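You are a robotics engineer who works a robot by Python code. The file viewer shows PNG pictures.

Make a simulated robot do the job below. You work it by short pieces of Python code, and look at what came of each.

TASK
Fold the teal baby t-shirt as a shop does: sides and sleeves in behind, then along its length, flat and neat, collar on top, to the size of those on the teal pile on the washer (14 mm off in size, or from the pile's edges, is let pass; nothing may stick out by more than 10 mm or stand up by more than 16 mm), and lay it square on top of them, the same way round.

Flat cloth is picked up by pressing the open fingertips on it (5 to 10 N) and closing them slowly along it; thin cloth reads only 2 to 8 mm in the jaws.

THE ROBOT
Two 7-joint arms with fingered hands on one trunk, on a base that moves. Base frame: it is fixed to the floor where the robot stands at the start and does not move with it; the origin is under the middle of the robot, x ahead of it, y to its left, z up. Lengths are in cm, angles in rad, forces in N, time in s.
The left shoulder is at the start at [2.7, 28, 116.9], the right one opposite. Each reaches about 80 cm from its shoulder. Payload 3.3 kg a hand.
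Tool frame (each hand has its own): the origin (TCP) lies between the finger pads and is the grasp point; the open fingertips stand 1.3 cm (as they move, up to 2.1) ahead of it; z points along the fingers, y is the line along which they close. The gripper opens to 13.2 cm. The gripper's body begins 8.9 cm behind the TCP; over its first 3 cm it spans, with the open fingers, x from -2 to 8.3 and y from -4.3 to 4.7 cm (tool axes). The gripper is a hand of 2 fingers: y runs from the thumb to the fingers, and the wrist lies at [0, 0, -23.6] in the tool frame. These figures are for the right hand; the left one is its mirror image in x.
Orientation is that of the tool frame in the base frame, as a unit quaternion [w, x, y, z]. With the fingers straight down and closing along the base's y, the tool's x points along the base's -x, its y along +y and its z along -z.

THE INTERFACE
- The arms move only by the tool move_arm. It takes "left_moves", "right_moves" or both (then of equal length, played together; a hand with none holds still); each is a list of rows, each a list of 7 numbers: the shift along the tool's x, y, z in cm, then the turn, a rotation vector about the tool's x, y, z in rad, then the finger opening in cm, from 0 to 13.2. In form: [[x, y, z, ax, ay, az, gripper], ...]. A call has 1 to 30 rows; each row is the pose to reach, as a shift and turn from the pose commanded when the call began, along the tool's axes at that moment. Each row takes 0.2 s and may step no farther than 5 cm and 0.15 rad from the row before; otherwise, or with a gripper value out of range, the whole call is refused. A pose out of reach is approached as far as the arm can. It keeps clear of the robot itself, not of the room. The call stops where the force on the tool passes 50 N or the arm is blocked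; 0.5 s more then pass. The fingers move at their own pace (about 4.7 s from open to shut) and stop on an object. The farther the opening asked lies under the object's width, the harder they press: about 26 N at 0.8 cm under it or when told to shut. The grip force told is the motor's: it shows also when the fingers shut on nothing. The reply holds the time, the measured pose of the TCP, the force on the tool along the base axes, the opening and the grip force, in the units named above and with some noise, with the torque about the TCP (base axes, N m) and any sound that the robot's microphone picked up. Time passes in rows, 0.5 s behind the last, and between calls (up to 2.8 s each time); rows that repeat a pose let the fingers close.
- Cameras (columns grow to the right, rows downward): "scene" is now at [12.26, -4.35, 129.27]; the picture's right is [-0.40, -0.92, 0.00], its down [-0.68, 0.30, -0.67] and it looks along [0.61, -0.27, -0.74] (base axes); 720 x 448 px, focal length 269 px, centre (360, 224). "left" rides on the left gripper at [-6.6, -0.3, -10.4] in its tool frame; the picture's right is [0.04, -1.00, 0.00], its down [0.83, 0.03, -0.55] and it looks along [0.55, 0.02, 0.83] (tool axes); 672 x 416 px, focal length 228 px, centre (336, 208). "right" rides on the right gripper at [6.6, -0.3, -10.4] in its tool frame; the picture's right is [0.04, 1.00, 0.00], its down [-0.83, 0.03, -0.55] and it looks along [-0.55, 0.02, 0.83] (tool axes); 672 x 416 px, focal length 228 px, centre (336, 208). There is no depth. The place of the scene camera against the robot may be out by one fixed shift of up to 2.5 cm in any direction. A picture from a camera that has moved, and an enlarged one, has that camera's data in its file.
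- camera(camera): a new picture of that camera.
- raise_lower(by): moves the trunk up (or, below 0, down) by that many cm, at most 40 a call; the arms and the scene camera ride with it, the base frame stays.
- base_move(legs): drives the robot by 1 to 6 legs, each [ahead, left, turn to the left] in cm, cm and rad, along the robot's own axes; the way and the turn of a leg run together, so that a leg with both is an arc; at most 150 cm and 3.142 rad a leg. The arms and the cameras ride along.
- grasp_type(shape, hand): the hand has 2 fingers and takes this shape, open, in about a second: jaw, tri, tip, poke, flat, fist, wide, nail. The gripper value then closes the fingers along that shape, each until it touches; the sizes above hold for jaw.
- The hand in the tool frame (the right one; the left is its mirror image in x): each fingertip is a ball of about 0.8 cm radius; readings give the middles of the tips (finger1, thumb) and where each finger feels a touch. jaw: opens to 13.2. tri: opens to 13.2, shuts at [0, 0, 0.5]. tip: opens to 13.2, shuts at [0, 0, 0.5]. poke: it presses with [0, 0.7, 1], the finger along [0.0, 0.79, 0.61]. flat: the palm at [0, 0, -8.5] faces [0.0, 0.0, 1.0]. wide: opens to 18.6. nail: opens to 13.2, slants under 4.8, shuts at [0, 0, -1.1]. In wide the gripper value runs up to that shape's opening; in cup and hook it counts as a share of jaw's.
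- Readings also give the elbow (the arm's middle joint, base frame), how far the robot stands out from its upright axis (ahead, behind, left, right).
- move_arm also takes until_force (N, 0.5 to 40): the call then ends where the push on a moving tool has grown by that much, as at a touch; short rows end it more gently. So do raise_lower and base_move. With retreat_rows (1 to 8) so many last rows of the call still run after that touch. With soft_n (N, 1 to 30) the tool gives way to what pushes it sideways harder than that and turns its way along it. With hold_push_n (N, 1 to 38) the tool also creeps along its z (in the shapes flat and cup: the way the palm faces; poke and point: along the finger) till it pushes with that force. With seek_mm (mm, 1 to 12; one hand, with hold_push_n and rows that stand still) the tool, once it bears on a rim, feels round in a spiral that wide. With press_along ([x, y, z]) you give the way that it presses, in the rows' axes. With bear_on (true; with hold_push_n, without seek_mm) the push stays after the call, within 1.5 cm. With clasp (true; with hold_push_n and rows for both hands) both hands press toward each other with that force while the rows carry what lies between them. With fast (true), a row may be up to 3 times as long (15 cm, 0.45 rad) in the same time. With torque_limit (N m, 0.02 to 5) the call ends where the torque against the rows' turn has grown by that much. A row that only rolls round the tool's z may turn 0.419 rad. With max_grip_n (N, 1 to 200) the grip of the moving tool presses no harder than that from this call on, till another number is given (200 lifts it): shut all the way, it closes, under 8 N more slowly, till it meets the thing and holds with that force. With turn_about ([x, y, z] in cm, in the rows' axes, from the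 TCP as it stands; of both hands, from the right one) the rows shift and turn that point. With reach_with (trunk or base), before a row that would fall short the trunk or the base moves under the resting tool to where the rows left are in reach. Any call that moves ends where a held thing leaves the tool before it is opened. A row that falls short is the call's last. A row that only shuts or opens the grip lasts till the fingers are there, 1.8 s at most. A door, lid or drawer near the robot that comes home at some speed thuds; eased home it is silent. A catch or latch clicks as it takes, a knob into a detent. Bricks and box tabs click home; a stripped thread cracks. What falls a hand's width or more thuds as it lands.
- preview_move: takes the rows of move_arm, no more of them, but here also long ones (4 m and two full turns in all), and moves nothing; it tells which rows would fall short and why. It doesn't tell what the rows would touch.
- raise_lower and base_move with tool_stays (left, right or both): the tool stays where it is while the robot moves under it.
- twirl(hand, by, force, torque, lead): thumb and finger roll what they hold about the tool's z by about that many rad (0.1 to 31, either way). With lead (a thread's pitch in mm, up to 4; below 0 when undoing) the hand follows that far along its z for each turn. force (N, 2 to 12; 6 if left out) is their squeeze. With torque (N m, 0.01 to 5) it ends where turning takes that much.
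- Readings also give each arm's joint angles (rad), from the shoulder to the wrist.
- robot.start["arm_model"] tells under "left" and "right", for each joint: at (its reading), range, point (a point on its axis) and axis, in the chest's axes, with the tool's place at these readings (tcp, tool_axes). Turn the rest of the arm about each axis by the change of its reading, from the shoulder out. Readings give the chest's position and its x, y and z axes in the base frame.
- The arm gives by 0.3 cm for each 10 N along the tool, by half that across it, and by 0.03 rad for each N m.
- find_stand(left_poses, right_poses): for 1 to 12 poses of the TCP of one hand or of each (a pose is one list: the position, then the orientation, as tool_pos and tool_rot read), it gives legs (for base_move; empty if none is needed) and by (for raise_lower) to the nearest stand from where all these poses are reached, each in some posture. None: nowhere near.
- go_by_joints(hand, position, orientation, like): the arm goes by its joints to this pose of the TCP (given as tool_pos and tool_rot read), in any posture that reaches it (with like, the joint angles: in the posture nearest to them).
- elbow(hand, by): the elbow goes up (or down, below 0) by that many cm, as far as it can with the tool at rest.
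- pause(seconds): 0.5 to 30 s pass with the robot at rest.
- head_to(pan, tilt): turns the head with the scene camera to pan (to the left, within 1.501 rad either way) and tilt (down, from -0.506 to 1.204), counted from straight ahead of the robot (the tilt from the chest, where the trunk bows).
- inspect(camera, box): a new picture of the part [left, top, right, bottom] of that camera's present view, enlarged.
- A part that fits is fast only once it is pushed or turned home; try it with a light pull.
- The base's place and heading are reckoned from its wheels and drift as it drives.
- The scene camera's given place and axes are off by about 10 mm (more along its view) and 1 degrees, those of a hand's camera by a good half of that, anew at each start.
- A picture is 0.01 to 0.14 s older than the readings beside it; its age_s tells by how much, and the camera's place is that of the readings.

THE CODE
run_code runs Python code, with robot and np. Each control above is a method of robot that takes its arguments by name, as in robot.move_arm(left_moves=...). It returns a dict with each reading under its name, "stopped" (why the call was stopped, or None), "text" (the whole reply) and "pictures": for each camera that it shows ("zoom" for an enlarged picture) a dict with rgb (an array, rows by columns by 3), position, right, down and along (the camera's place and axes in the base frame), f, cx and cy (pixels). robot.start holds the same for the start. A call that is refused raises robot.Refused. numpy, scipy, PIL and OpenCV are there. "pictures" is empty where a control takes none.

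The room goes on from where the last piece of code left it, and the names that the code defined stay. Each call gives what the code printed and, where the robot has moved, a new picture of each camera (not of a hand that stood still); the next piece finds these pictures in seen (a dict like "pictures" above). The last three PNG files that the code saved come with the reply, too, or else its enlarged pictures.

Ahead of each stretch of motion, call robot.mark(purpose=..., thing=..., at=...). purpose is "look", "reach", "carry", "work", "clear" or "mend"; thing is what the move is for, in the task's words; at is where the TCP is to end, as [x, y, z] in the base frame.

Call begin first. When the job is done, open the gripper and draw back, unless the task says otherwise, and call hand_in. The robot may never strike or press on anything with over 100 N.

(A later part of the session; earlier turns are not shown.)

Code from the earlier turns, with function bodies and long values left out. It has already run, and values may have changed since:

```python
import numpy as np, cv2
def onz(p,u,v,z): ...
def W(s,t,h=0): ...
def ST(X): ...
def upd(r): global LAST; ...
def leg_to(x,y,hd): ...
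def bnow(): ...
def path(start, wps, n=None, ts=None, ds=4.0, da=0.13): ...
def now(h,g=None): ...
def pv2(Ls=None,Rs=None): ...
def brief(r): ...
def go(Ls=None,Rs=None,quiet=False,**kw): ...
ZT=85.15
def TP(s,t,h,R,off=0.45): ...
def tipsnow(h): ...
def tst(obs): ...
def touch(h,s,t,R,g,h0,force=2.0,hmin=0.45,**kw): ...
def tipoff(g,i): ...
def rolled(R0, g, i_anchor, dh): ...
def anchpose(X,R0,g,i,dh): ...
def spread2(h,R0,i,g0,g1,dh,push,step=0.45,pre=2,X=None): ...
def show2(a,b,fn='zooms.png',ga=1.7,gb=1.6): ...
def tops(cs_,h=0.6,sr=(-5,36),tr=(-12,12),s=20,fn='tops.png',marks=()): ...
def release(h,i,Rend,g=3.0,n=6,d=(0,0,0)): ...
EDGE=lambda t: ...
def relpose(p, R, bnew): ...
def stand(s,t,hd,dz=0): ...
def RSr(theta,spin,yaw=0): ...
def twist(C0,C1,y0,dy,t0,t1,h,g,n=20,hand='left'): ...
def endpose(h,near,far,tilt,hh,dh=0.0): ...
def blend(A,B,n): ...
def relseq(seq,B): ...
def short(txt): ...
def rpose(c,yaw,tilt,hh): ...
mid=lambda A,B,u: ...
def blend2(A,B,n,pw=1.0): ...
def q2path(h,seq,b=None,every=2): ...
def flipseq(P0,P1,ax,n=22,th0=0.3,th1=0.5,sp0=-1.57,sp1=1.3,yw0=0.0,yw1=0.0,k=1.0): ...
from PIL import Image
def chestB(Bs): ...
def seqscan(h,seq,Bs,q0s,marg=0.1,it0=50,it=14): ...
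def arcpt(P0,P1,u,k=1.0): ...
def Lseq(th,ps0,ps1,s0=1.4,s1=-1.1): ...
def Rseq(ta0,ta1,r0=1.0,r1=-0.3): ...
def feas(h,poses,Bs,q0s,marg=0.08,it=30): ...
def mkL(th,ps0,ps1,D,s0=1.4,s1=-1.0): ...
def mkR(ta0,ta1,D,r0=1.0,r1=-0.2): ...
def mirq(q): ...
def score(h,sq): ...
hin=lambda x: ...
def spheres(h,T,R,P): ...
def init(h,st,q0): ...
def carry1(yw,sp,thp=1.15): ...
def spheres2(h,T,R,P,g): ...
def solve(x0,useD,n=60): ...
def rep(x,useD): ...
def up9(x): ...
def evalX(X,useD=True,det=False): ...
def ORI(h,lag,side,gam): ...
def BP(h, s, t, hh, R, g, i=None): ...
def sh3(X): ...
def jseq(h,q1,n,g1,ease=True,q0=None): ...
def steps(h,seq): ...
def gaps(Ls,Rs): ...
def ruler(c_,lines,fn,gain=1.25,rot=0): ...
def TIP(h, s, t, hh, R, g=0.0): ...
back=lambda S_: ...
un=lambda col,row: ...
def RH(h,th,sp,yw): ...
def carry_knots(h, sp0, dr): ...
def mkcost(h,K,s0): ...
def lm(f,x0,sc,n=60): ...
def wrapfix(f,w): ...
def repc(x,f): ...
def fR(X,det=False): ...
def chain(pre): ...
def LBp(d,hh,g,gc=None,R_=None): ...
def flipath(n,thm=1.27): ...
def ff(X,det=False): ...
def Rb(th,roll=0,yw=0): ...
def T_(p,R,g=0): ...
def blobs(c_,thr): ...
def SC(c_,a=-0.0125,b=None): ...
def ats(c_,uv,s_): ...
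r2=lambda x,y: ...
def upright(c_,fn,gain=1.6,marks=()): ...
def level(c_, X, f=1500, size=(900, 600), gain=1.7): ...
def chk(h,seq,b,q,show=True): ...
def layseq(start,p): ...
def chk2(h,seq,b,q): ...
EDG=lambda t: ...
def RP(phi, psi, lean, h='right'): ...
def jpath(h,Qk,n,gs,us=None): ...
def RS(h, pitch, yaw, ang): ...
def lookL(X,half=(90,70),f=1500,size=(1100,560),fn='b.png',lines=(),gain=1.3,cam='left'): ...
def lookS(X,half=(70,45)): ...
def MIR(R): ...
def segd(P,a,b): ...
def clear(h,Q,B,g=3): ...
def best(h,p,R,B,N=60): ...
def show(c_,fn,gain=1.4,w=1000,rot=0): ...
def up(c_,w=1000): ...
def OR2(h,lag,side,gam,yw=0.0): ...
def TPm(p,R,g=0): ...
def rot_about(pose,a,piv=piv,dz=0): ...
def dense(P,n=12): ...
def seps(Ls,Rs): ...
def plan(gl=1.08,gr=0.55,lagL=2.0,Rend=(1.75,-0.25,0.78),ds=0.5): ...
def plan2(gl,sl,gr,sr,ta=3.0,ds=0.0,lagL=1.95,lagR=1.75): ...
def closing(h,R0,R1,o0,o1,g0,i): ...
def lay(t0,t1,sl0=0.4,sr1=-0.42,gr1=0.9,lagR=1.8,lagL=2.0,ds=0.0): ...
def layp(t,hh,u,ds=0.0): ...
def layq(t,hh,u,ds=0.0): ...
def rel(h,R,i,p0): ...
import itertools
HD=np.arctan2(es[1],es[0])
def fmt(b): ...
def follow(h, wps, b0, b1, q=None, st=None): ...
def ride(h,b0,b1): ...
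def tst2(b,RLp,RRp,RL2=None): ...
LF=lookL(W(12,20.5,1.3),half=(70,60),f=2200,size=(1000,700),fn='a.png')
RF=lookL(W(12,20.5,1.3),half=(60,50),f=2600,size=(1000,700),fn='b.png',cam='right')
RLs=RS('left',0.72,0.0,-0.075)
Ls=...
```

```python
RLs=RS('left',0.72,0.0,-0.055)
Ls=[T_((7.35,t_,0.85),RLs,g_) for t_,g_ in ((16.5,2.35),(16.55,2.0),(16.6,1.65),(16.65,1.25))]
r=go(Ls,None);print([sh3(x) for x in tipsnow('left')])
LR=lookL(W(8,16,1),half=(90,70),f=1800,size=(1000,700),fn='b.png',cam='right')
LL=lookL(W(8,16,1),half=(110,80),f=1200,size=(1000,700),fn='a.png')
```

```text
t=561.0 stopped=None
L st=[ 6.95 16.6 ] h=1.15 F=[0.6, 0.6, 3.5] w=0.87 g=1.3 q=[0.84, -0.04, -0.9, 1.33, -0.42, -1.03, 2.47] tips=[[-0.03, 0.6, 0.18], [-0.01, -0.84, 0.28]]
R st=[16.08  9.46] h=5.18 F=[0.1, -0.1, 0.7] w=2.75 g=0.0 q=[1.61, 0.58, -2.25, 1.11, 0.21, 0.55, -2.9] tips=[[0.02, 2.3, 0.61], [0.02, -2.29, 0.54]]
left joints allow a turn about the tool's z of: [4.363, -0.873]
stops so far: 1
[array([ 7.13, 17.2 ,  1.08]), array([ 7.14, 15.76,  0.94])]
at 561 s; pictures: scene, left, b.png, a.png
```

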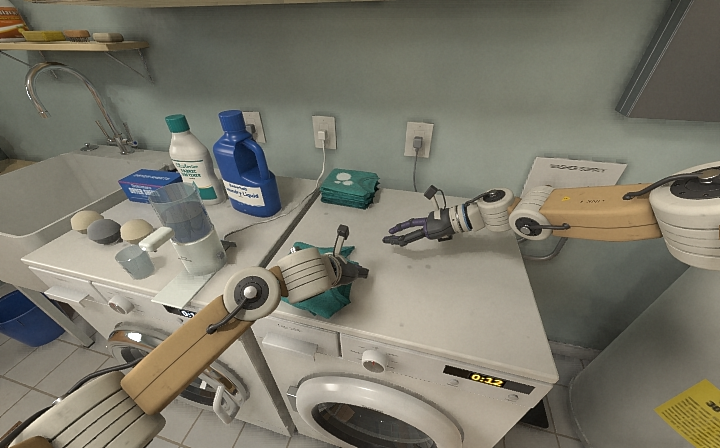

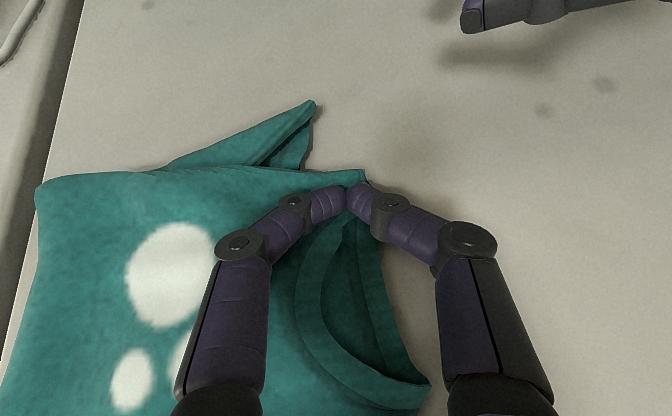

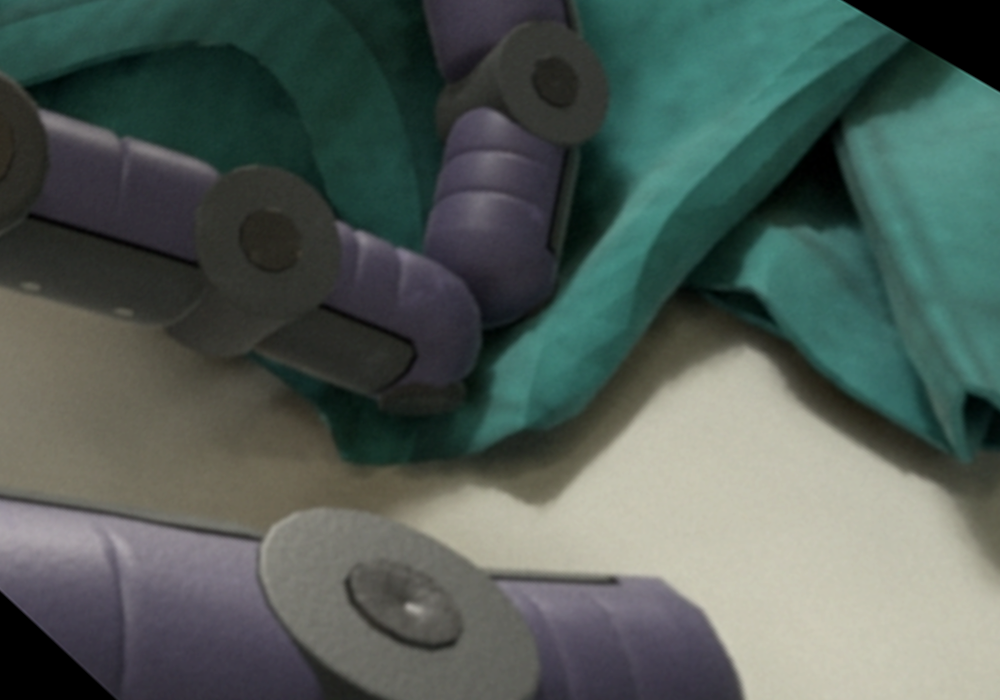

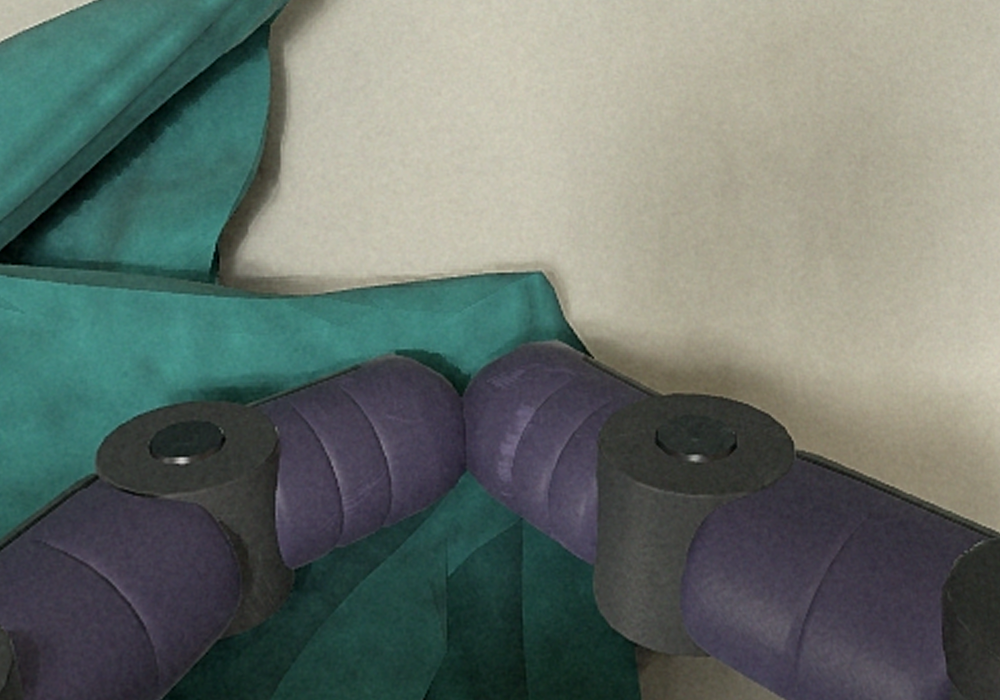

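```python
B0=bnow()
for bs_ in [None,(-44,-5,0.35),(-44,0,0.35),(-44,-5,0.2),(-44,2,0.2),(-44,2,0.05)]:
    b=B0 if bs_ is None else stand(bs_[0],bs_[1],HD+bs_[2],0.1);o=[]
    for pit,yw in itertools.product((0.55,0.75,0.95),(-0.9,-1.1,-1.3,-1.5)):
        R=RS('left',pit,yw,0);w=[T_((8,17,4),R),T_((8,17,1),R)]
        e0,e1,Q=follow('left',w,B0,b)
        if e1<0.15: o.append((pit,yw,Q[1].round(2).tolist(),[float(x.round(1)[0]) for x in clear('left',Q[1],b)]))
    print(bs_);[print('   ',x) for x in o]
```

```text
None
    (0.55, -0.9, [1.34, -0.12, -1.73, 0.3, -0.5, 0.8, 2.54], [6.7, 3.1, 5.4])
    (0.75, -0.9, [1.44, -0.2, -2.01, 0.3, -0.47, 0.82, 2.8], [8.8, 5.1, 4.5])
(-44, -5, 0.35)
    (0.55, -0.9, [1.03, 0.2, -0.63, 0.79, -1.1, -0.04, 1.95], [3.3, 3.1, 9.5])
    (0.55, -1.1, [1.35, 0.05, -1.61, 0.32, -0.79, 0.88, 2.2], [4.2, 3.1, 7.9])
    (0.75, -0.9, [1.13, 0.1, -0.56, 0.69, -1.22, -0.31, 1.96], [4.0, 5.1, 8.7])
    (0.75, -1.1, [1.45, -0.01, -1.7, 0.32, -0.9, 0.77, 2.26], [6.9, 5.1, 7.2])
    (0.95, -0.9, [1.28, -0.03, -0.49, 0.41, -1.25, -0.55, 1.88], [6.5, 6.7, 7.4])
    (0.95, -1.1, [1.22, -0.17, 0.37, 0.3, -0.84, -1.29, 0.95], [7.0, 6.7, 6.5])
(-44, 0, 0.35)
    (0.55, -0.9, [0.96, 0.14, -0.65, 0.93, -1.04, -0.14, 2.03], [2.8, 3.1, 8.4])
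    (0.55, -1.1, [1.31, -0.01, -1.28, 0.31, -0.99, 0.6, 1.99], [2.4, 3.1, 7.0])
    (0.75, -0.9, [1.07, 0.03, -0.56, 0.81, -1.18, -0.4, 2.05], [3.5, 5.1, 7.5])
    (0.75, -1.1, [1.41, -0.08, -1.42, 0.3, -1.04, 0.51, 2.11], [6.1, 5.1, 6.1])
    (0.95, -0.9, [1.22, -0.11, -0.49, 0.54, -1.23, -0.63, 1.99], [6.0, 6.7, 6.3])
    (0.95, -1.1, [1.22, -0.23, 0.21, 0.3, -0.93, -1.17, 1.14], [5.6, 6.7, 5.4])
(-44, -5, 0.2)
    (0.55, -0.9, [0.81, 0.41, -0.47, 1.19, -1.12, -0.13, 2.12], [2.8, 3.1, 11.4])
    (0.55, -1.1, [1.07, 0.34, -0.62, 0.69, -1.27, 0.1, 1.81], [-0.5, 3.1, 11.5])
    (0.55, -1.3, [1.38, 0.22, -1.75, 0.36, -0.8, 1.09, 2.14], [3.4, 3.1, 10.1])
    (0.75, -0.9, [0.94, 0.34, -0.46, 1.13, -1.29, -0.36, 2.21], [3.5, 5.1, 11.1])
    (0.75, -1.1, [1.16, 0.32, -0.72, 0.76, -1.31, -0.05, 1.97], [2.3, 5.1, 11.4])
    (0.75, -1.3, [1.46, 0.16, -1.73, 0.38, -1.02, 0.88, 2.07], [6.3, 5.1, 9.5])
    (0.95, -0.9, [1.19, 0.34, -0.85, 1.04, -1.3, -0.28, 2.43], [7.9, 6.7, 11.6])
    (0.95, -1.1, [1.33, 0.27, -1.03, 0.72, -1.31, -0.02, 2.15], [7.8, 6.7, 10.9])
    (0.95, -1.3, [1.54, 0.07, -1.82, 0.37, -1.1, 0.77, 2.12], [10.0, 6.7, 8.5])
    (0.95, -1.5, [1.54, -0.0, -2.37, 0.3, -0.52, 1.25, 2.5], [10.5, 6.7, 7.8])
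(-44, 2, 0.2)
    (0.55, -0.9, [0.78, 0.31, -0.53, 1.3, -1.03, -0.27, 2.2], [2.2, 3.1, 9.8])
    (0.55, -1.1, [0.96, 0.26, -0.59, 0.93, -1.18, -0.05, 1.97], [-1.1, 3.1, 10.1])
    (0.55, -1.3, [1.33, 0.12, -1.38, 0.36, -1.07, 0.74, 1.91], [1.4, 3.1, 8.8])
    (0.75, -0.9, [0.89, 0.18, -0.44, 1.2, -1.26, -0.53, 2.26], [2.7, 5.1, 8.9])
    (0.75, -1.1, [1.06, 0.19, -0.57, 0.88, -1.3, -0.28, 2.04], [1.0, 5.1, 9.6])
    (0.75, -1.3, [1.41, 0.05, -1.33, 0.33, -1.2, 0.5, 1.91], [4.8, 5.1, 8.1])
    (0.75, -1.5, [1.47, -0.03, -2.16, 0.3, -0.49, 1.21, 2.51], [6.7, 5.1, 7.1])
    (0.95, -0.9, [1.15, 0.19, -0.8, 1.06, -1.29, -0.43, 2.51], [5.3, 6.7, 9.6])
    (0.95, -1.1, [1.27, 0.14, -0.91, 0.79, -1.3, -0.21, 2.24], [6.3, 6.7, 9.3])
    (0.95, -1.3, [1.5, -0.04, -1.55, 0.33, -1.2, 0.5, 2.07], [10.0, 6.7, 6.8])
    (0.95, -1.5, [1.55, -0.12, -2.26, 0.32, -0.67, 1.12, 2.47], [10.5, 6.7, 6.0])
(-44, 2, 0.05)
    (0.55, -0.9, [0.6, 0.48, -0.39, 1.56, -1.03, -0.31, 2.32], [1.8, 3.1, 11.4])
    (0.55, -1.1, [0.76, 0.46, -0.42, 1.28, -1.19, -0.11, 2.13], [-1.4, 3.1, 11.9])
    (0.55, -1.3, [1.0, 0.42, -0.6, 0.86, -1.32, 0.11, 1.86], [-2.2, 3.1, 12.1])
    (0.55, -1.5, [1.37, 0.27, -1.61, 0.41, -1.06, 1.0, 1.88], [3.0, 3.1, 10.8])
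    (0.75, -0.9, [0.76, 0.41, -0.41, 1.49, -1.28, -0.49, 2.48], [2.7, 5.1, 11.2])
    (0.75, -1.1, [0.91, 0.44, -0.55, 1.28, -1.3, -0.25, 2.29], [1.2, 5.1, 12.1])
    (0.75, -1.3, [1.12, 0.43, -0.79, 0.97, -1.31, 0.03, 2.07], [0.9, 5.1, 12.5])
    (0.75, -1.5, [1.42, 0.24, -1.42, 0.44, -1.28, 0.63, 1.8], [5.5, 5.1, 10.5])
    (0.95, -0.9, [1.09, 0.46, -0.85, 1.41, -1.29, -0.39, 2.76], [0.9, 6.7, 12.7])
    (0.95, -1.1, [1.17, 0.45, -0.92, 1.23, -1.3, -0.2, 2.51], [1.5, 6.7, 12.7])
    (0.95, -1.3, [1.3, 0.39, -1.07, 0.98, -1.31, 0.03, 2.25], [3.8, 6.7, 12.3])
    (0.95, -1.5, [1.47, 0.24, -1.41, 0.59, -1.31, 0.4, 1.96], [8.3, 6.7, 10.5])
at 561 s; pictures: none, as the robot has not moved
```

```python
for hd,bt,dz in itertools.product((0.28,0.34,0.4),(-7,-2,3),(0,-6)):
    b=stand(-43.8,bt,HD+hd,dz);oL=[];oR=[]
    for pit,yw in ((0.7,-1.05),(0.9,-1.05),(0.7,-1.2),(0.9,-1.2)):
        R=RS('left',pit,yw,0);w=[T_((8,16.5,4),R),T_((8,16.5,1),R)]
        e0,e1,Q=follow('left',w,B0,b)
        if e1<0.1: oL.append((pit,yw,float(Q[1][3].round(2)),float(clear('left',Q[1],b)[0][0].round(1))))
    for pit,yw,an in ((0.5,1.6,-0.2),(0.5,1.45,-0.2),(0.6,1.6,-0.2)):
        R=RS('right',pit,yw,an);w=[T_((14,17,3),R),T_((12.8,19.8,1.4),R),T_((5.5,19.8,1.6),R)]
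        e0,e1,Q=follow('right',w,B0,b)
        if e1<0.1: oR.append((pit,yw,float(Q[1][3].round(2)),float(Q[1][1].round(2))))
    print(hd,bt,dz,'L',oL,'R',oR)
```

```text
0.28 -7 0 L [(0.7, -1.05, 0.44, 2.3), (0.9, -1.05, 0.39, 7.2), (0.7, -1.2, 0.35, 6.1), (0.9, -1.2, 0.34, 9.6)] R []
0.28 -7 -6 L [(0.7, -1.05, 0.75, 3.1), (0.9, -1.05, 0.66, 8.4), (0.7, -1.2, 0.39, 6.2), (0.9, -1.2, 0.39, 9.6)] R [(0.5, 1.45, 0.55, -0.12)]
0.28 -2 0 L [(0.7, -1.05, 0.7, 1.6), (0.9, -1.05, 0.58, 5.7), (0.7, -1.2, 0.34, 5.3), (0.9, -1.2, 0.33, 9.6)] R [(0.5, 1.45, 0.7, 0.03)]
0.28 -2 -6 L [(0.7, -1.05, 0.88, 2.1), (0.9, -1.05, 0.76, 7.4), (0.7, -1.2, 0.36, 3.6), (0.9, -1.2, 0.35, 9.6)] R [(0.5, 1.6, 0.58, 0.0), (0.5, 1.45, 0.92, 0.11), (0.6, 1.6, 0.55, -0.04)]
0.28 3 0 L [(0.7, -1.05, 0.81, 1.2), (0.9, -1.05, 0.62, 4.4), (0.7, -1.2, 0.3, 3.2), (0.9, -1.2, 0.31, 9.4)] R [(0.5, 1.6, 0.64, 0.12), (0.5, 1.45, 0.96, 0.22), (0.6, 1.6, 0.68, 0.1)]
0.28 3 -6 L [(0.7, -1.05, 0.94, 1.2), (0.9, -1.05, 0.78, 6.1), (0.7, -1.2, 0.52, 1.3), (0.9, -1.2, 0.3, 8.6)] R [(0.5, 1.6, 0.88, 0.21), (0.5, 1.45, 1.13, 0.27), (0.6, 1.6, 0.88, 0.16)]
0.34 -7 0 L [(0.7, -1.05, 0.32, 6.3), (0.9, -1.05, 0.32, 10.2), (0.7, -1.2, 0.3, 6.1), (0.9, -1.2, 0.3, 9.6)] R [(0.5, 1.45, 0.51, -0.07)]
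0.34 -7 -6 L [(0.7, -1.05, 0.33, 4.0), (0.9, -1.05, 0.34, 10.2), (0.7, -1.2, 0.34, 6.2), (0.9, -1.2, 0.35, 9.6)] R [(0.5, 1.6, 0.3, -0.13), (0.5, 1.45, 0.79, 0.03)]
0.34 -2 0 L [(0.7, -1.05, 0.34, 2.3), (0.9, -1.05, 0.3, 9.3), (0.7, -1.2, 0.31, 6.1), (0.9, -1.2, 0.32, 9.6)] R [(0.5, 1.6, 0.54, 0.06), (0.5, 1.45, 0.89, 0.16), (0.6, 1.6, 0.57, 0.03)]
0.34 -2 -6 L [(0.7, -1.05, 0.62, 2.1), (0.9, -1.05, 0.31, 7.9), (0.7, -1.2, 0.36, 6.1), (0.9, -1.2, 0.38, 9.6)] R [(0.5, 1.6, 0.81, 0.15), (0.5, 1.45, 1.07, 0.22), (0.6, 1.6, 0.8, 0.11)]
0.34 3 0 L [(0.7, -1.05, 0.58, 1.6), (0.9, -1.05, 0.3, 4.2), (0.7, -1.2, 0.31, 5.9), (0.9, -1.2, 0.3, 5.3)] R [(0.5, 1.6, 0.85, 0.26), (0.5, 1.45, 1.1, 0.33), (0.6, 1.6, 0.88, 0.23)]
0.34 3 -6 L [(0.7, -1.05, 0.71, 1.1), (0.9, -1.05, 0.42, 6.0), (0.7, -1.2, 0.33, 4.8), (0.9, -1.2, 0.32, 4.5)] R [(0.5, 1.6, 1.04, 0.32), (0.5, 1.45, 1.25, 0.38), (0.6, 1.6, 1.04, 0.28)]
0.4 -7 0 L [(0.7, -1.05, 0.3, 7.1), (0.9, -1.05, 0.3, 8.5)] R [(0.5, 1.45, 0.77, 0.09)]
0.4 -7 -6 L [(0.7, -1.05, 0.34, 7.1), (0.9, -1.05, 0.31, 7.2), (0.7, -1.2, 0.3, 6.1), (0.9, -1.2, 0.3, 9.5)] R [(0.5, 1.6, 0.69, 0.08), (0.5, 1.45, 0.97, 0.15), (0.6, 1.6, 0.66, 0.03)]
0.4 -2 0 L [(0.7, -1.05, 0.31, 6.7), (0.9, -1.05, 0.3, 6.6), (0.7, -1.2, 0.3, 6.1)] R [(0.5, 1.6, 0.78, 0.21), (0.5, 1.45, 1.04, 0.27), (0.6, 1.6, 0.8, 0.17)]
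0.4 -2 -6 L [(0.7, -1.05, 0.3, 4.8), (0.9, -1.05, 0.32, 5.6), (0.7, -1.2, 0.3, 6.1)] R [(0.5, 1.6, 0.98, 0.28), (0.5, 1.45, 1.2, 0.33), (0.6, 1.6, 0.97, 0.23)]
0.4 3 0 L [(0.7, -1.05, 0.3, 4.6), (0.7, -1.2, 0.3, 6.1)] R [(0.5, 1.6, 1.0, 0.37), (0.5, 1.45, 1.22, 0.43), (0.6, 1.6, 1.03, 0.34)]
0.4 3 -6 L [(0.7, -1.05, 0.37, 1.5), (0.7, -1.2, 0.33, 6.1)] R [(0.5, 1.6, 1.17, 0.44), (0.5, 1.45, 1.36, 0.48), (0.6, 1.6, 1.17, 0.39)]
at 561 s; pictures: none, as the robot has not moved
```

```python
Ra=RS('left',0.8,-0.4,0)
Ls=[T_((7.3,16.65,1.6),RLs,1.25)]+path(T_((7.3,16.65,1.6),RLs,1.25),[T_((7.6,16.4,5.0),Ra,2.6)],n=4)
robot.mark(purpose='mend',thing='teal baby t-shirt (far shoulder)',at=[float(x) for x in TP(8,16.3,4.5,RS('left',0.9,-1.05,0))])
r=go(Ls,None,quiet=True)
bT=stand(-44.2,-1.5,HD+0.28,bnow()[3]);leg=leg_to(*bT[:3]);print(leg)
r=upd(robot.base_move(legs=[leg],tool_stays='left'));brief(r);print(bnow(),ST(np.r_[bnow()[:2],0]))
RLs=RS('left',0.88,-1.05,0);RRt=RS('right',0.5,1.48,-0.2)
Ls=path(now('left'),[T_((8.0,16.3,4.5),RLs,2.7)],n=7);Rs=path(now('right'),[T_((15.5,9,5.0),RRt,3.0)],n=7)
print(steps('left',Ls),steps('right',Rs),short(pv2(Ls,Rs)),gaps(Ls,Rs)[0]);Q=q2path('left',Ls);print(Q[-1].round(2),clear('left',Q,bnow())[0].round(1),q2path('right',Rs).round(2)[-1])
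```

```text
[1.8936490652778148, 3.3392894575689307, -0.22499999999999992]
t=565.7 stopped=None
L st=[ 7.3  16.54] h=5.12 F=[1.8, 0.2, -1.4] w=2.49 g=0.0 q=[0.84, 0.01, -0.36, 1.47, -1.33, -1.07, 2.75] tips=[[-0.1, 2.16, 0.49], [-0.05, -2.25, 0.47]]
R st=[18.28 -0.82] h=5.16 F=[0.0, 0.0, 0.7] w=2.75 g=0.0 q=[1.61, 0.59, -2.25, 1.11, 0.21, 0.55, -2.9] tips=[[0.02, 2.3, 0.61], [0.02, -2.29, 0.54]]
stops so far: 1
(1.81, -21.79, 0.36, 0.030000000000001137) [-43.76232223  -0.99326626]
(np.float64(0.09), np.float64(0.093)) (np.float64(1.41), np.float64(0.015)) every row is in reach [14.1 12.9 11.7 10.6  9.5  8.4  6.8]
[ 1.23  0.02 -0.42  0.64 -1.43 -0.56  2.  ] [10.   8.8  7.6  6.6  5.8  5.2  5. ] [ 1.56  0.38 -2.21  1.02  0.19  0.54 -2.88]
at 566 s; pictures: scene, right, left
```

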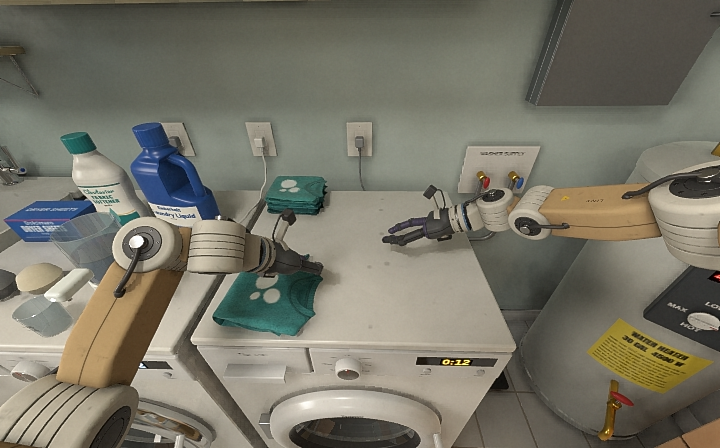

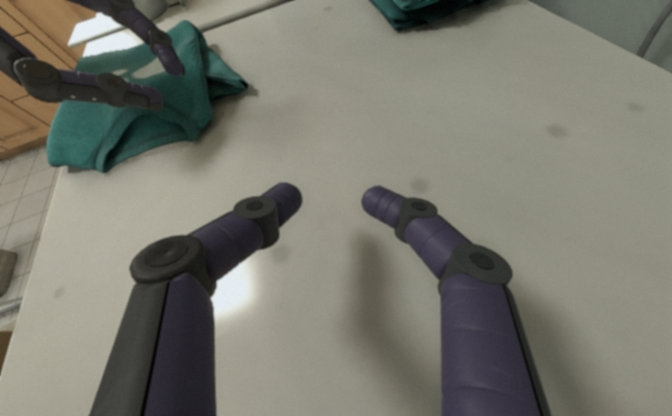

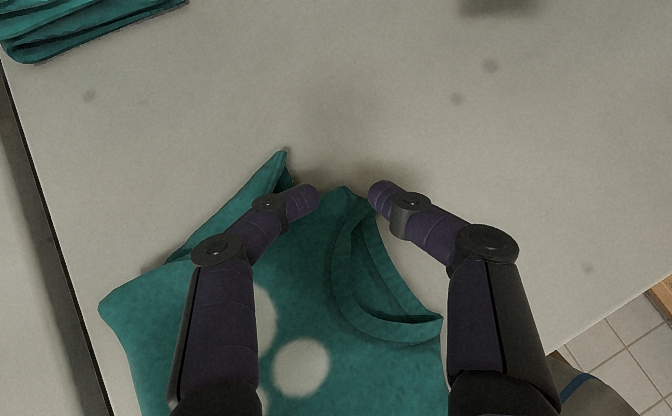

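```python
RLs=RS('left',0.82,-1.05,0)
Ls=path(now('left'),[T_((8.0,16.3,4.5),RLs,2.7)],n=7);Rs=path(now('right'),[T_((16.5,8,4.5),RRt,3.0)],n=7)
ok=short(pv2(Ls,Rs));print(ok)
assert ok=='every row is in reach'
r=go(Ls,Rs)
LL=lookL(W(9,17,1),half=(110,80),f=1300,size=(1000,700),fn='a.png')
LR=lookL(W(10,17,1),half=(110,80),f=1600,size=(1100,700),fn='b.png',cam='right')
cS=lookS(W(3,22,1),half=(75,55));Image.fromarray(np.clip(up(cS,1000)['rgb']*1.2,0,255).astype('u1')).save('c.png')
print([sh3(x) for x in tipsnow('left')],[sh3(x) for x in tipsnow('right')])
```

```text
every row is in reach
t=568.2 stopped=None
L st=[ 7.9  16.56] h=4.88 F=[1.9, 0.1, -0.5] w=2.49 g=0.0 q=[1.25, 0.09, -0.6, 0.71, -1.37, -0.33, 2.07] tips=[[-0.1, 2.16, 0.49], [-0.05, -2.25, 0.47]]
R st=[16.47  7.71] h=4.72 F=[-0.1, -0.2, 0.7] w=2.75 g=0.0 q=[1.54, 0.36, -2.2, 0.92, 0.19, 0.61, -2.88] tips=[[0.02, 2.3, 0.61], [0.02, -2.29, 0.54]]
left joints allow a turn about the tool's z of: [6.283, -1.571]
right joints allow a turn about the tool's z of: [6.283, -0.349]
stops so far: 1
[array([ 9.98, 17.28,  4.59]), array([ 6.13, 15.14,  4.57])] [array([18.75,  7.83,  4.04]), array([14.31,  8.62,  4.88])]
at 568 s; pictures: scene, right, left, a.png, b.png, c.png
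```

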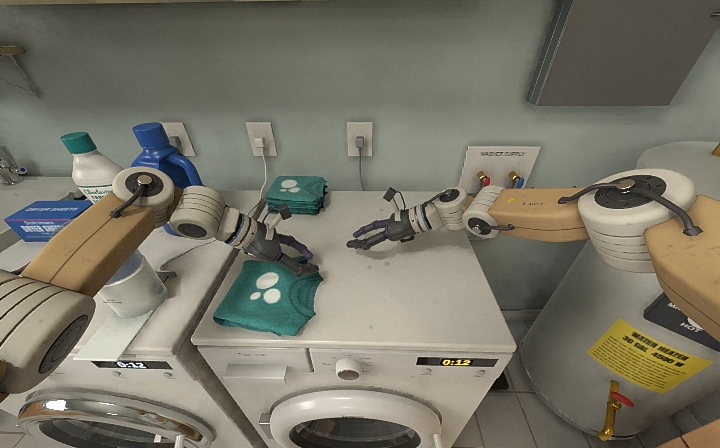

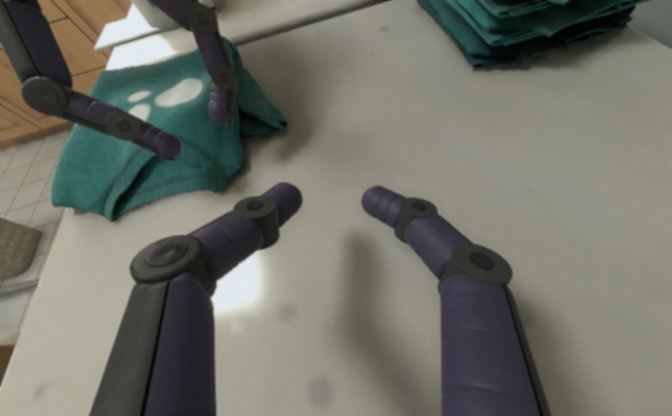

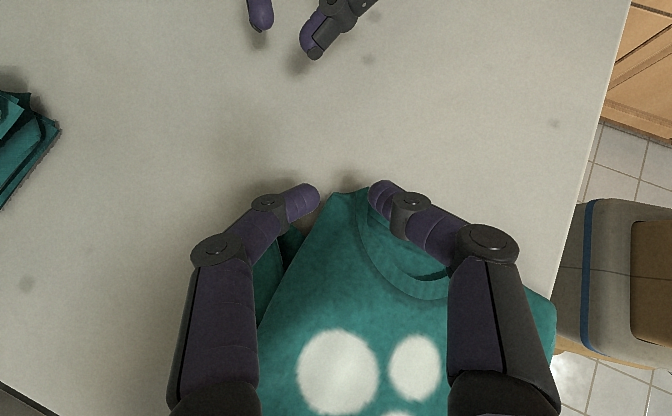

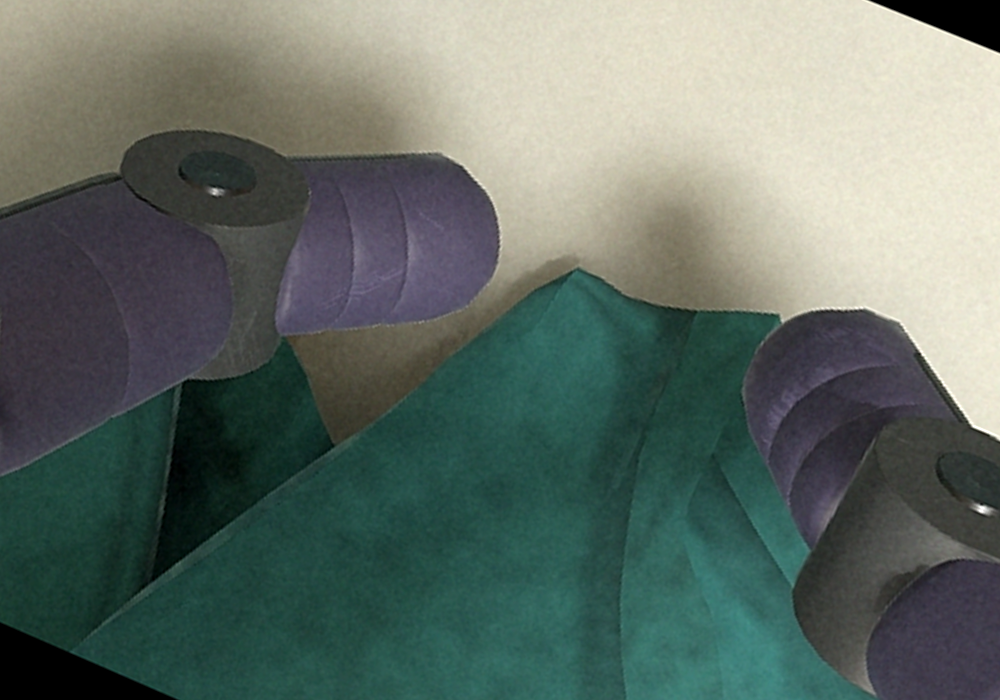

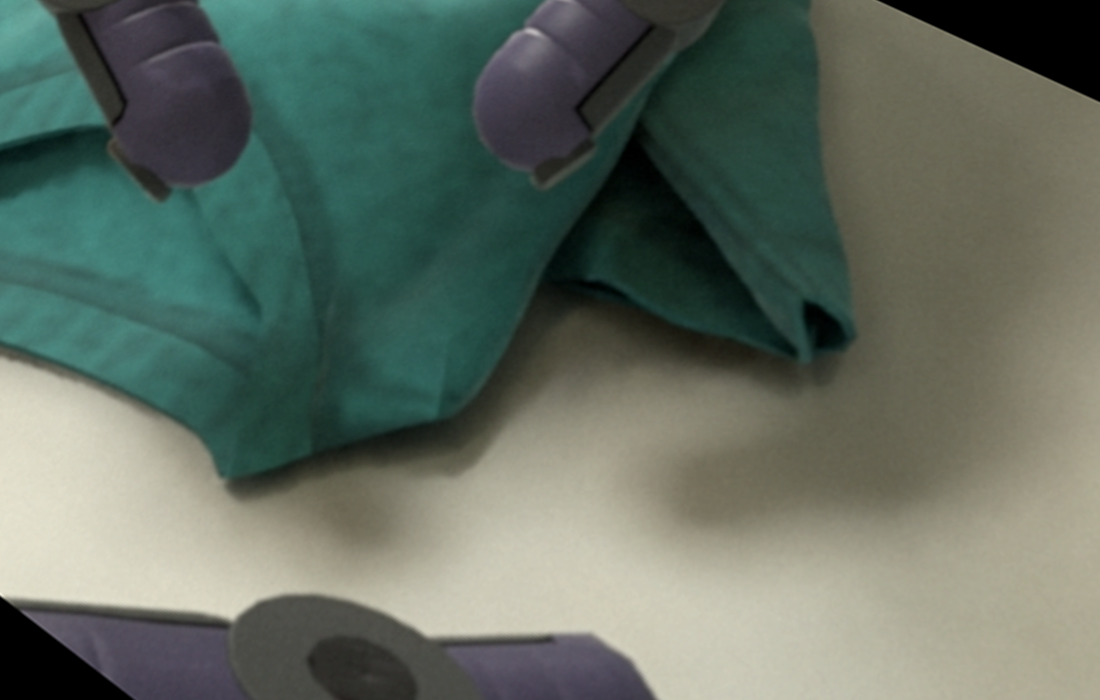

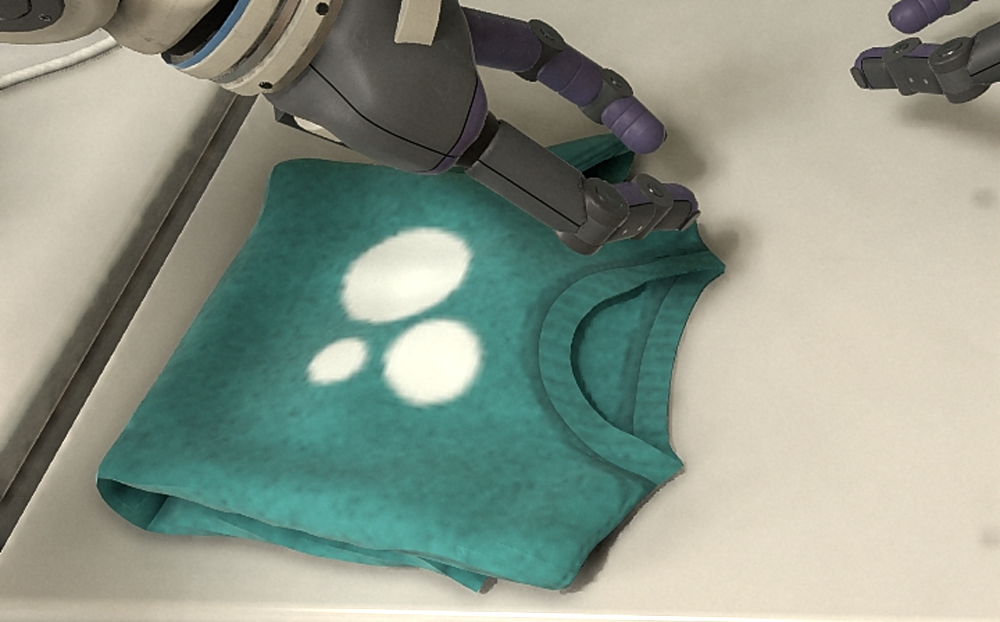

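```python
for n,a,b in [('corner',(578,268),(443,416)),('junc',(697,310),(310,452)),('neck',(778,315),(225,477))]:
    print(n,tst([(LL,*a),(LR,*b)]))
for uv in [(500,315),(420,380),(335,447),(150,582)]: print('edge',sh3(onz(LL,*uv,ZT+1.1)))
for uv in [(335,445),(288,340)]: print('hem',sh3(onz(LL,*uv,ZT+0.3)))
for uv in [(550,280),(690,330),(810,360)]: print('hemR',sh3(onz(LR,*uv,ZT+0.3)),sh3(onz(LR,*uv,ZT+0.9)))
```

```text
corner (array([ 9.21, 15.5 ,  0.72]), array([0.03, 0.03]))
junc (array([ 7.8 , 14.54,  0.32]), array([0.09, 0.09]))
neck (array([ 7.06, 13.72,  0.27]), array([0.12, 0.12]))
edge [ 9.33 16.73  1.1 ]
edge [ 9.32 18.02  1.1 ]
edge [ 9.33 19.34  1.1 ]
edge [ 9.44 22.07  1.1 ]
hem [ 9.47 19.36  0.3 ]
hem [10.94 18.99  0.3 ]
hemR [ 8.94 19.22  0.3 ] [ 9.28 18.51  0.9 ]
hemR [11.25 19.02  0.3 ] [11.5  18.32  0.9 ]
hemR [13.01 19.13  0.3 ] [13.18 18.43  0.9 ]
at 568 s; pictures: none, as the robot has not moved
```

```python
RLs=RS('left',0.82,-1.05,0.015)
Ls=[T_((8.35,16.7,3.2),RLs,2.7),T_((8.5,16.8,2.0),RLs,2.7),T_((8.5,16.8,1.3),RLs,2.7),T_((8.5,16.8,0.95),RLs,2.7),T_((8.5,16.8,0.85),RLs,2.7)]
robot.mark(purpose='mend',thing='teal baby t-shirt (far shoulder)',at=[float(x) for x in Ls[-1][0]])
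r=go(Ls,None);print([sh3(x) for x in tipsnow('left')])
LR=lookL(W(9,16.5,1),half=(90,70),f=2000,size=(1000,700),fn='b.png',cam='right')
LL=lookL(W(8.5,16.5,1),half=(110,80),f=1200,size=(1000,700),fn='a.png')
```

```text
t=569.7 stopped=None
L st=[ 8.37 17.06] h=1.26 F=[2.3, -0.6, 1.9] w=2.60 g=0.1 q=[1.24, 0.07, -0.65, 0.54, -1.28, -0.27, 1.93] tips=[[-0.1, 2.16, 0.49], [-0.05, -2.25, 0.47]]
R st=[16.47  7.69] h=4.73 F=[0.0, -0.2, 0.8] w=2.75 g=0.1 q=[1.54, 0.36, -2.2, 0.92, 0.19, 0.61, -2.88] tips=[[0.02, 2.3, 0.61], [0.02, -2.29, 0.54]]
left_touch: [[0.46, 1.97, 1.45], -]
left joints allow a turn about the tool's z of: [6.283, -1.92]
stops so far: 1
[array([10.44, 17.79,  0.95]), array([ 6.6 , 15.61,  0.97])]
at 570 s; pictures: scene, left, b.png, a.png
```

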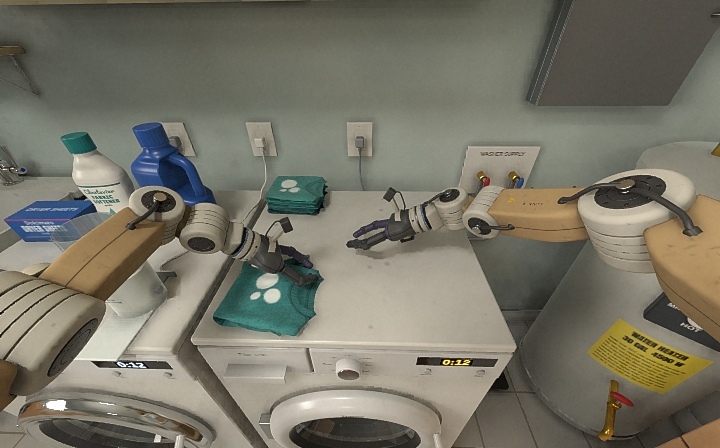

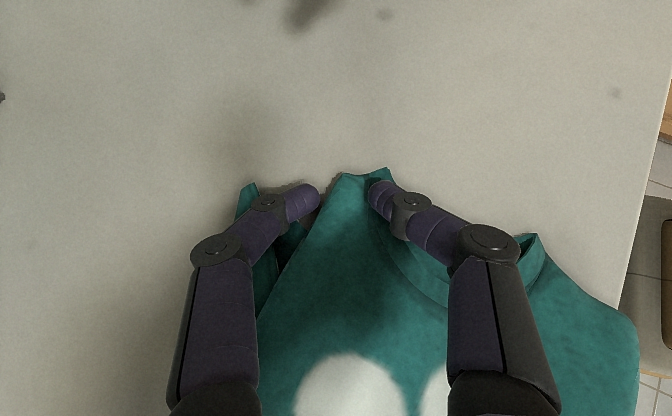

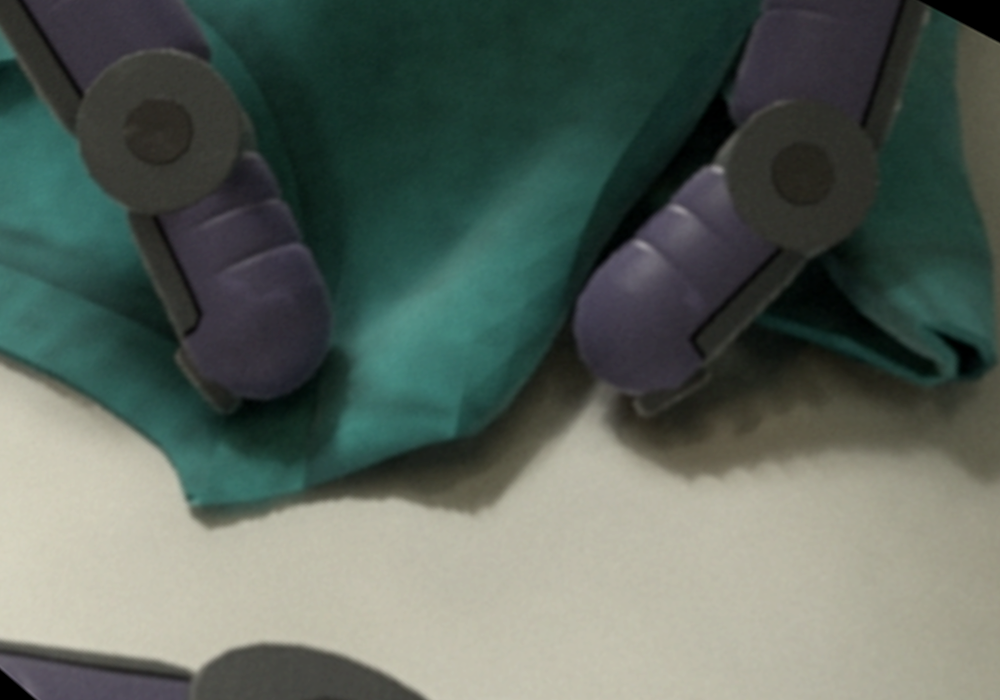

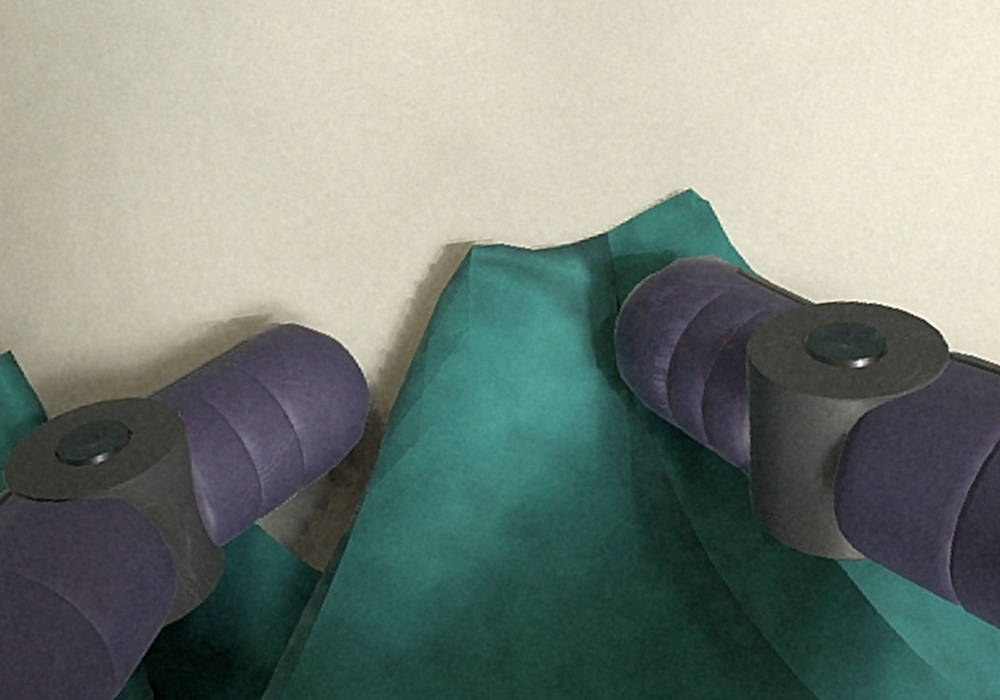

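```python
Ls=[BP('left',s_,t_,h_,RLs,g_,1) for s_,t_,h_,g_ in ((6.7,15.7,0.9,2.25),(6.75,15.75,0.9,1.9),(6.85,15.85,0.9,1.55),(6.95,15.95,0.92,1.25))]
Ls+=[BP('left',s_,t_,h_,RLs,g_,1)[:2]+(0,) for s_,t_,h_,g_ in ((7.0,16.0,0.95,0.85),(7.05,16.05,1.0,0.55),(7.1,16.1,1.05,0.4),(7.1,16.1,1.1,0.35),(7.1,16.1,1.1,0.35),(7.1,16.1,1.1,0.35))]
r=go(Ls,None,max_grip_n=18);print([sh3(x) for x in tipsnow('left')])
LR=lookL(W(9,16.5,1),half=(90,70),f=2000,size=(1000,700),fn='b.png',cam='right')
LL=lookL(W(8,16.5,1),half=(110,80),f=1200,size=(1000,700),fn='a.png')
```

```text
t=572.0 stopped=None
L st=[ 7.8  16.94] h=1.34 F=[2.3, -0.1, -0.7] w=0.97 g=18.5 q=[1.19, 0.1, -0.62, 0.66, -1.3, -0.31, 2.0] tips=[[0.02, 0.71, 0.17], [-0.04, -1.06, 0.3]]
R st=[16.47  7.71] h=4.73 F=[-0.1, 0.0, 0.8] w=2.75 g=0.0 q=[1.54, 0.36, -2.2, 0.92, 0.19, 0.61, -2.88] tips=[[0.02, 2.3, 0.61], [0.02, -2.29, 0.54]]
left_mean force: [2.26, -0.14, -0.59]
right_mean force: [-0.1, -0.12, 0.79]
left joints allow a turn about the tool's z of: [6.283, -1.745]
stops so far: 1
[array([ 8.46, 17.22,  1.19]), array([ 7.  , 16.2 ,  1.16])]
at 572 s; pictures: scene, left, b.png, a.png
```

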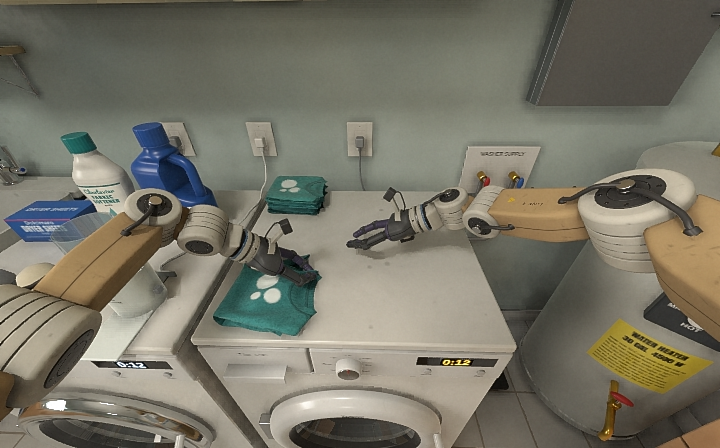

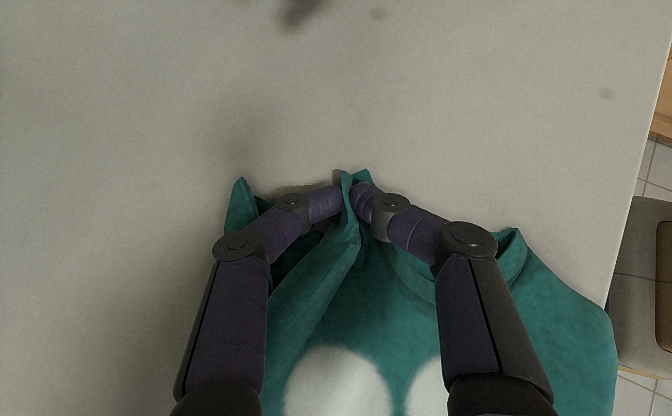

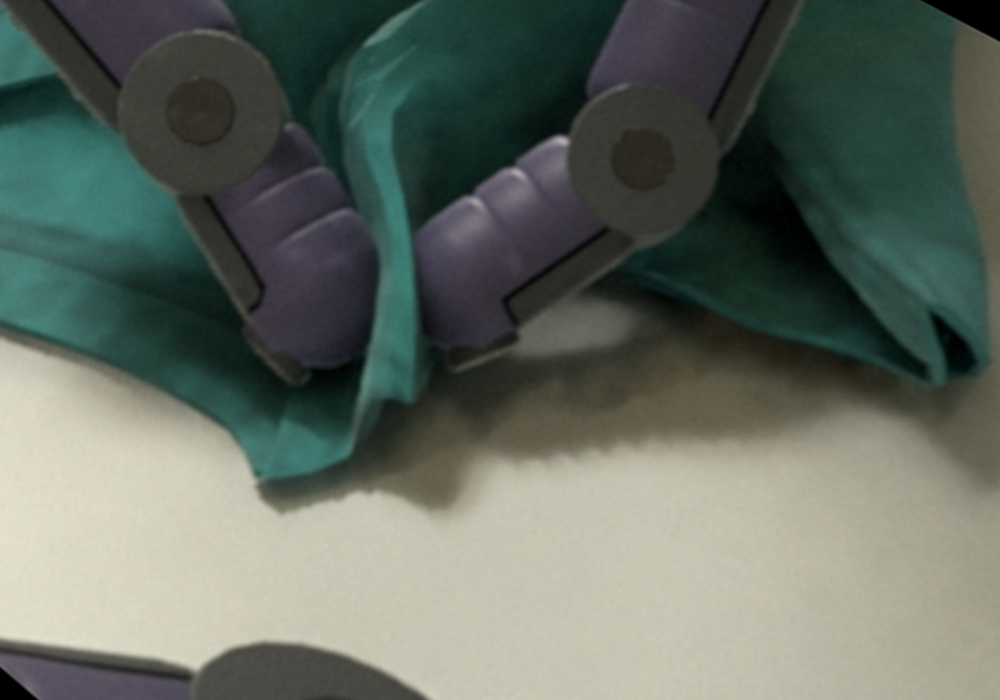

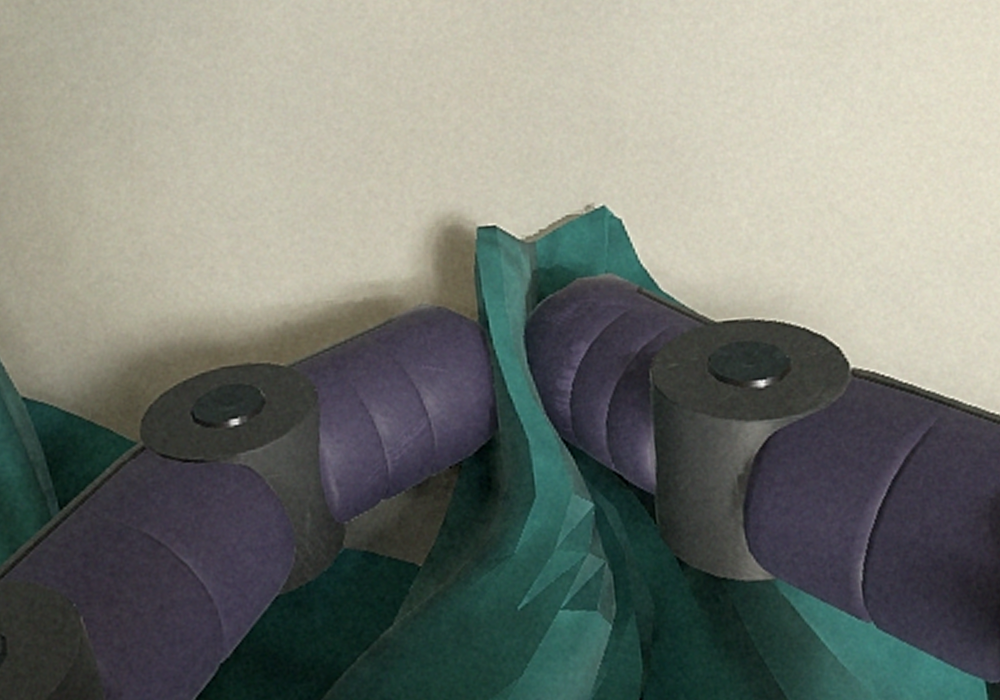

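```python
RL1=RS('left',0.75,-1.0,0)
Ls=path(now('left',0),[TIP('left',7.5,16.9,3.0,RLs),TIP('left',6.3,18.0,6.2,RL1)],n=8)
Rs=path(now('right'),[T_((14.2,15.0,2.8),RRt,3.0)],n=8)
ok=short(pv2(Ls,Rs));Q=q2path('left',Ls);print(ok,gaps(Ls,Rs)[0],Q[-1].round(2),clear('left',Q,bnow())[0].round(1),q2path('right',Rs)[-1].round(2))
assert ok=='every row is in reach'
robot.mark(purpose='mend',thing='teal baby t-shirt (far shoulder, lifted for the flap)',at=[float(x) for x in Ls[-1][0]])
r=go(Ls,Rs)
LR=lookL(W(8,20,2),half=(130,100),f=1200,size=(1100,750),fn='b.png',cam='right',gain=1.6)
LL=lookL(W(11,20,1),half=(130,100),f=1200,size=(1000,700),fn='a.png')
cS=lookS(W(3,22,1),half=(75,55));Image.fromarray(np.clip(up(cS,1000)['rgb']*1.2,0,255).astype('u1')).save('c.png')
```

```text
every row is in reach [8.1 7.1 6.2 5.5 4.9 4.5 4.4 4.4] [ 1.1   0.2  -0.48  1.03 -1.43 -0.36  2.23] [3.4 3.5 3.4 3.3 3.2 3.  2.9 2.8] [ 1.48  0.2  -2.18  0.86  0.17  0.5  -2.86]
t=574.7 stopped=None
L st=[ 6.25 18.22] h=6.37 F=[2.1, 0.1, -0.9] w=0.97 g=17.9 q=[1.15, 0.24, -0.6, 1.04, -1.38, -0.26, 2.27] tips=[[0.02, 0.71, 0.17], [-0.04, -1.06, 0.3]]
R st=[14.08 14.6 ] h=2.99 F=[-0.2, -0.3, 0.8] w=2.75 g=0.0 q=[1.48, 0.2, -2.18, 0.85, 0.17, 0.51, -2.86] tips=[[0.02, 2.3, 0.61], [0.02, -2.29, 0.54]]
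left joints allow a turn about the tool's z of: [6.283, -0.698]
right joints allow a turn about the tool's z of: [6.283, -0.524]
stops so far: 1
at 575 s; pictures: scene, right, left, b.png, a.png, c.png
```

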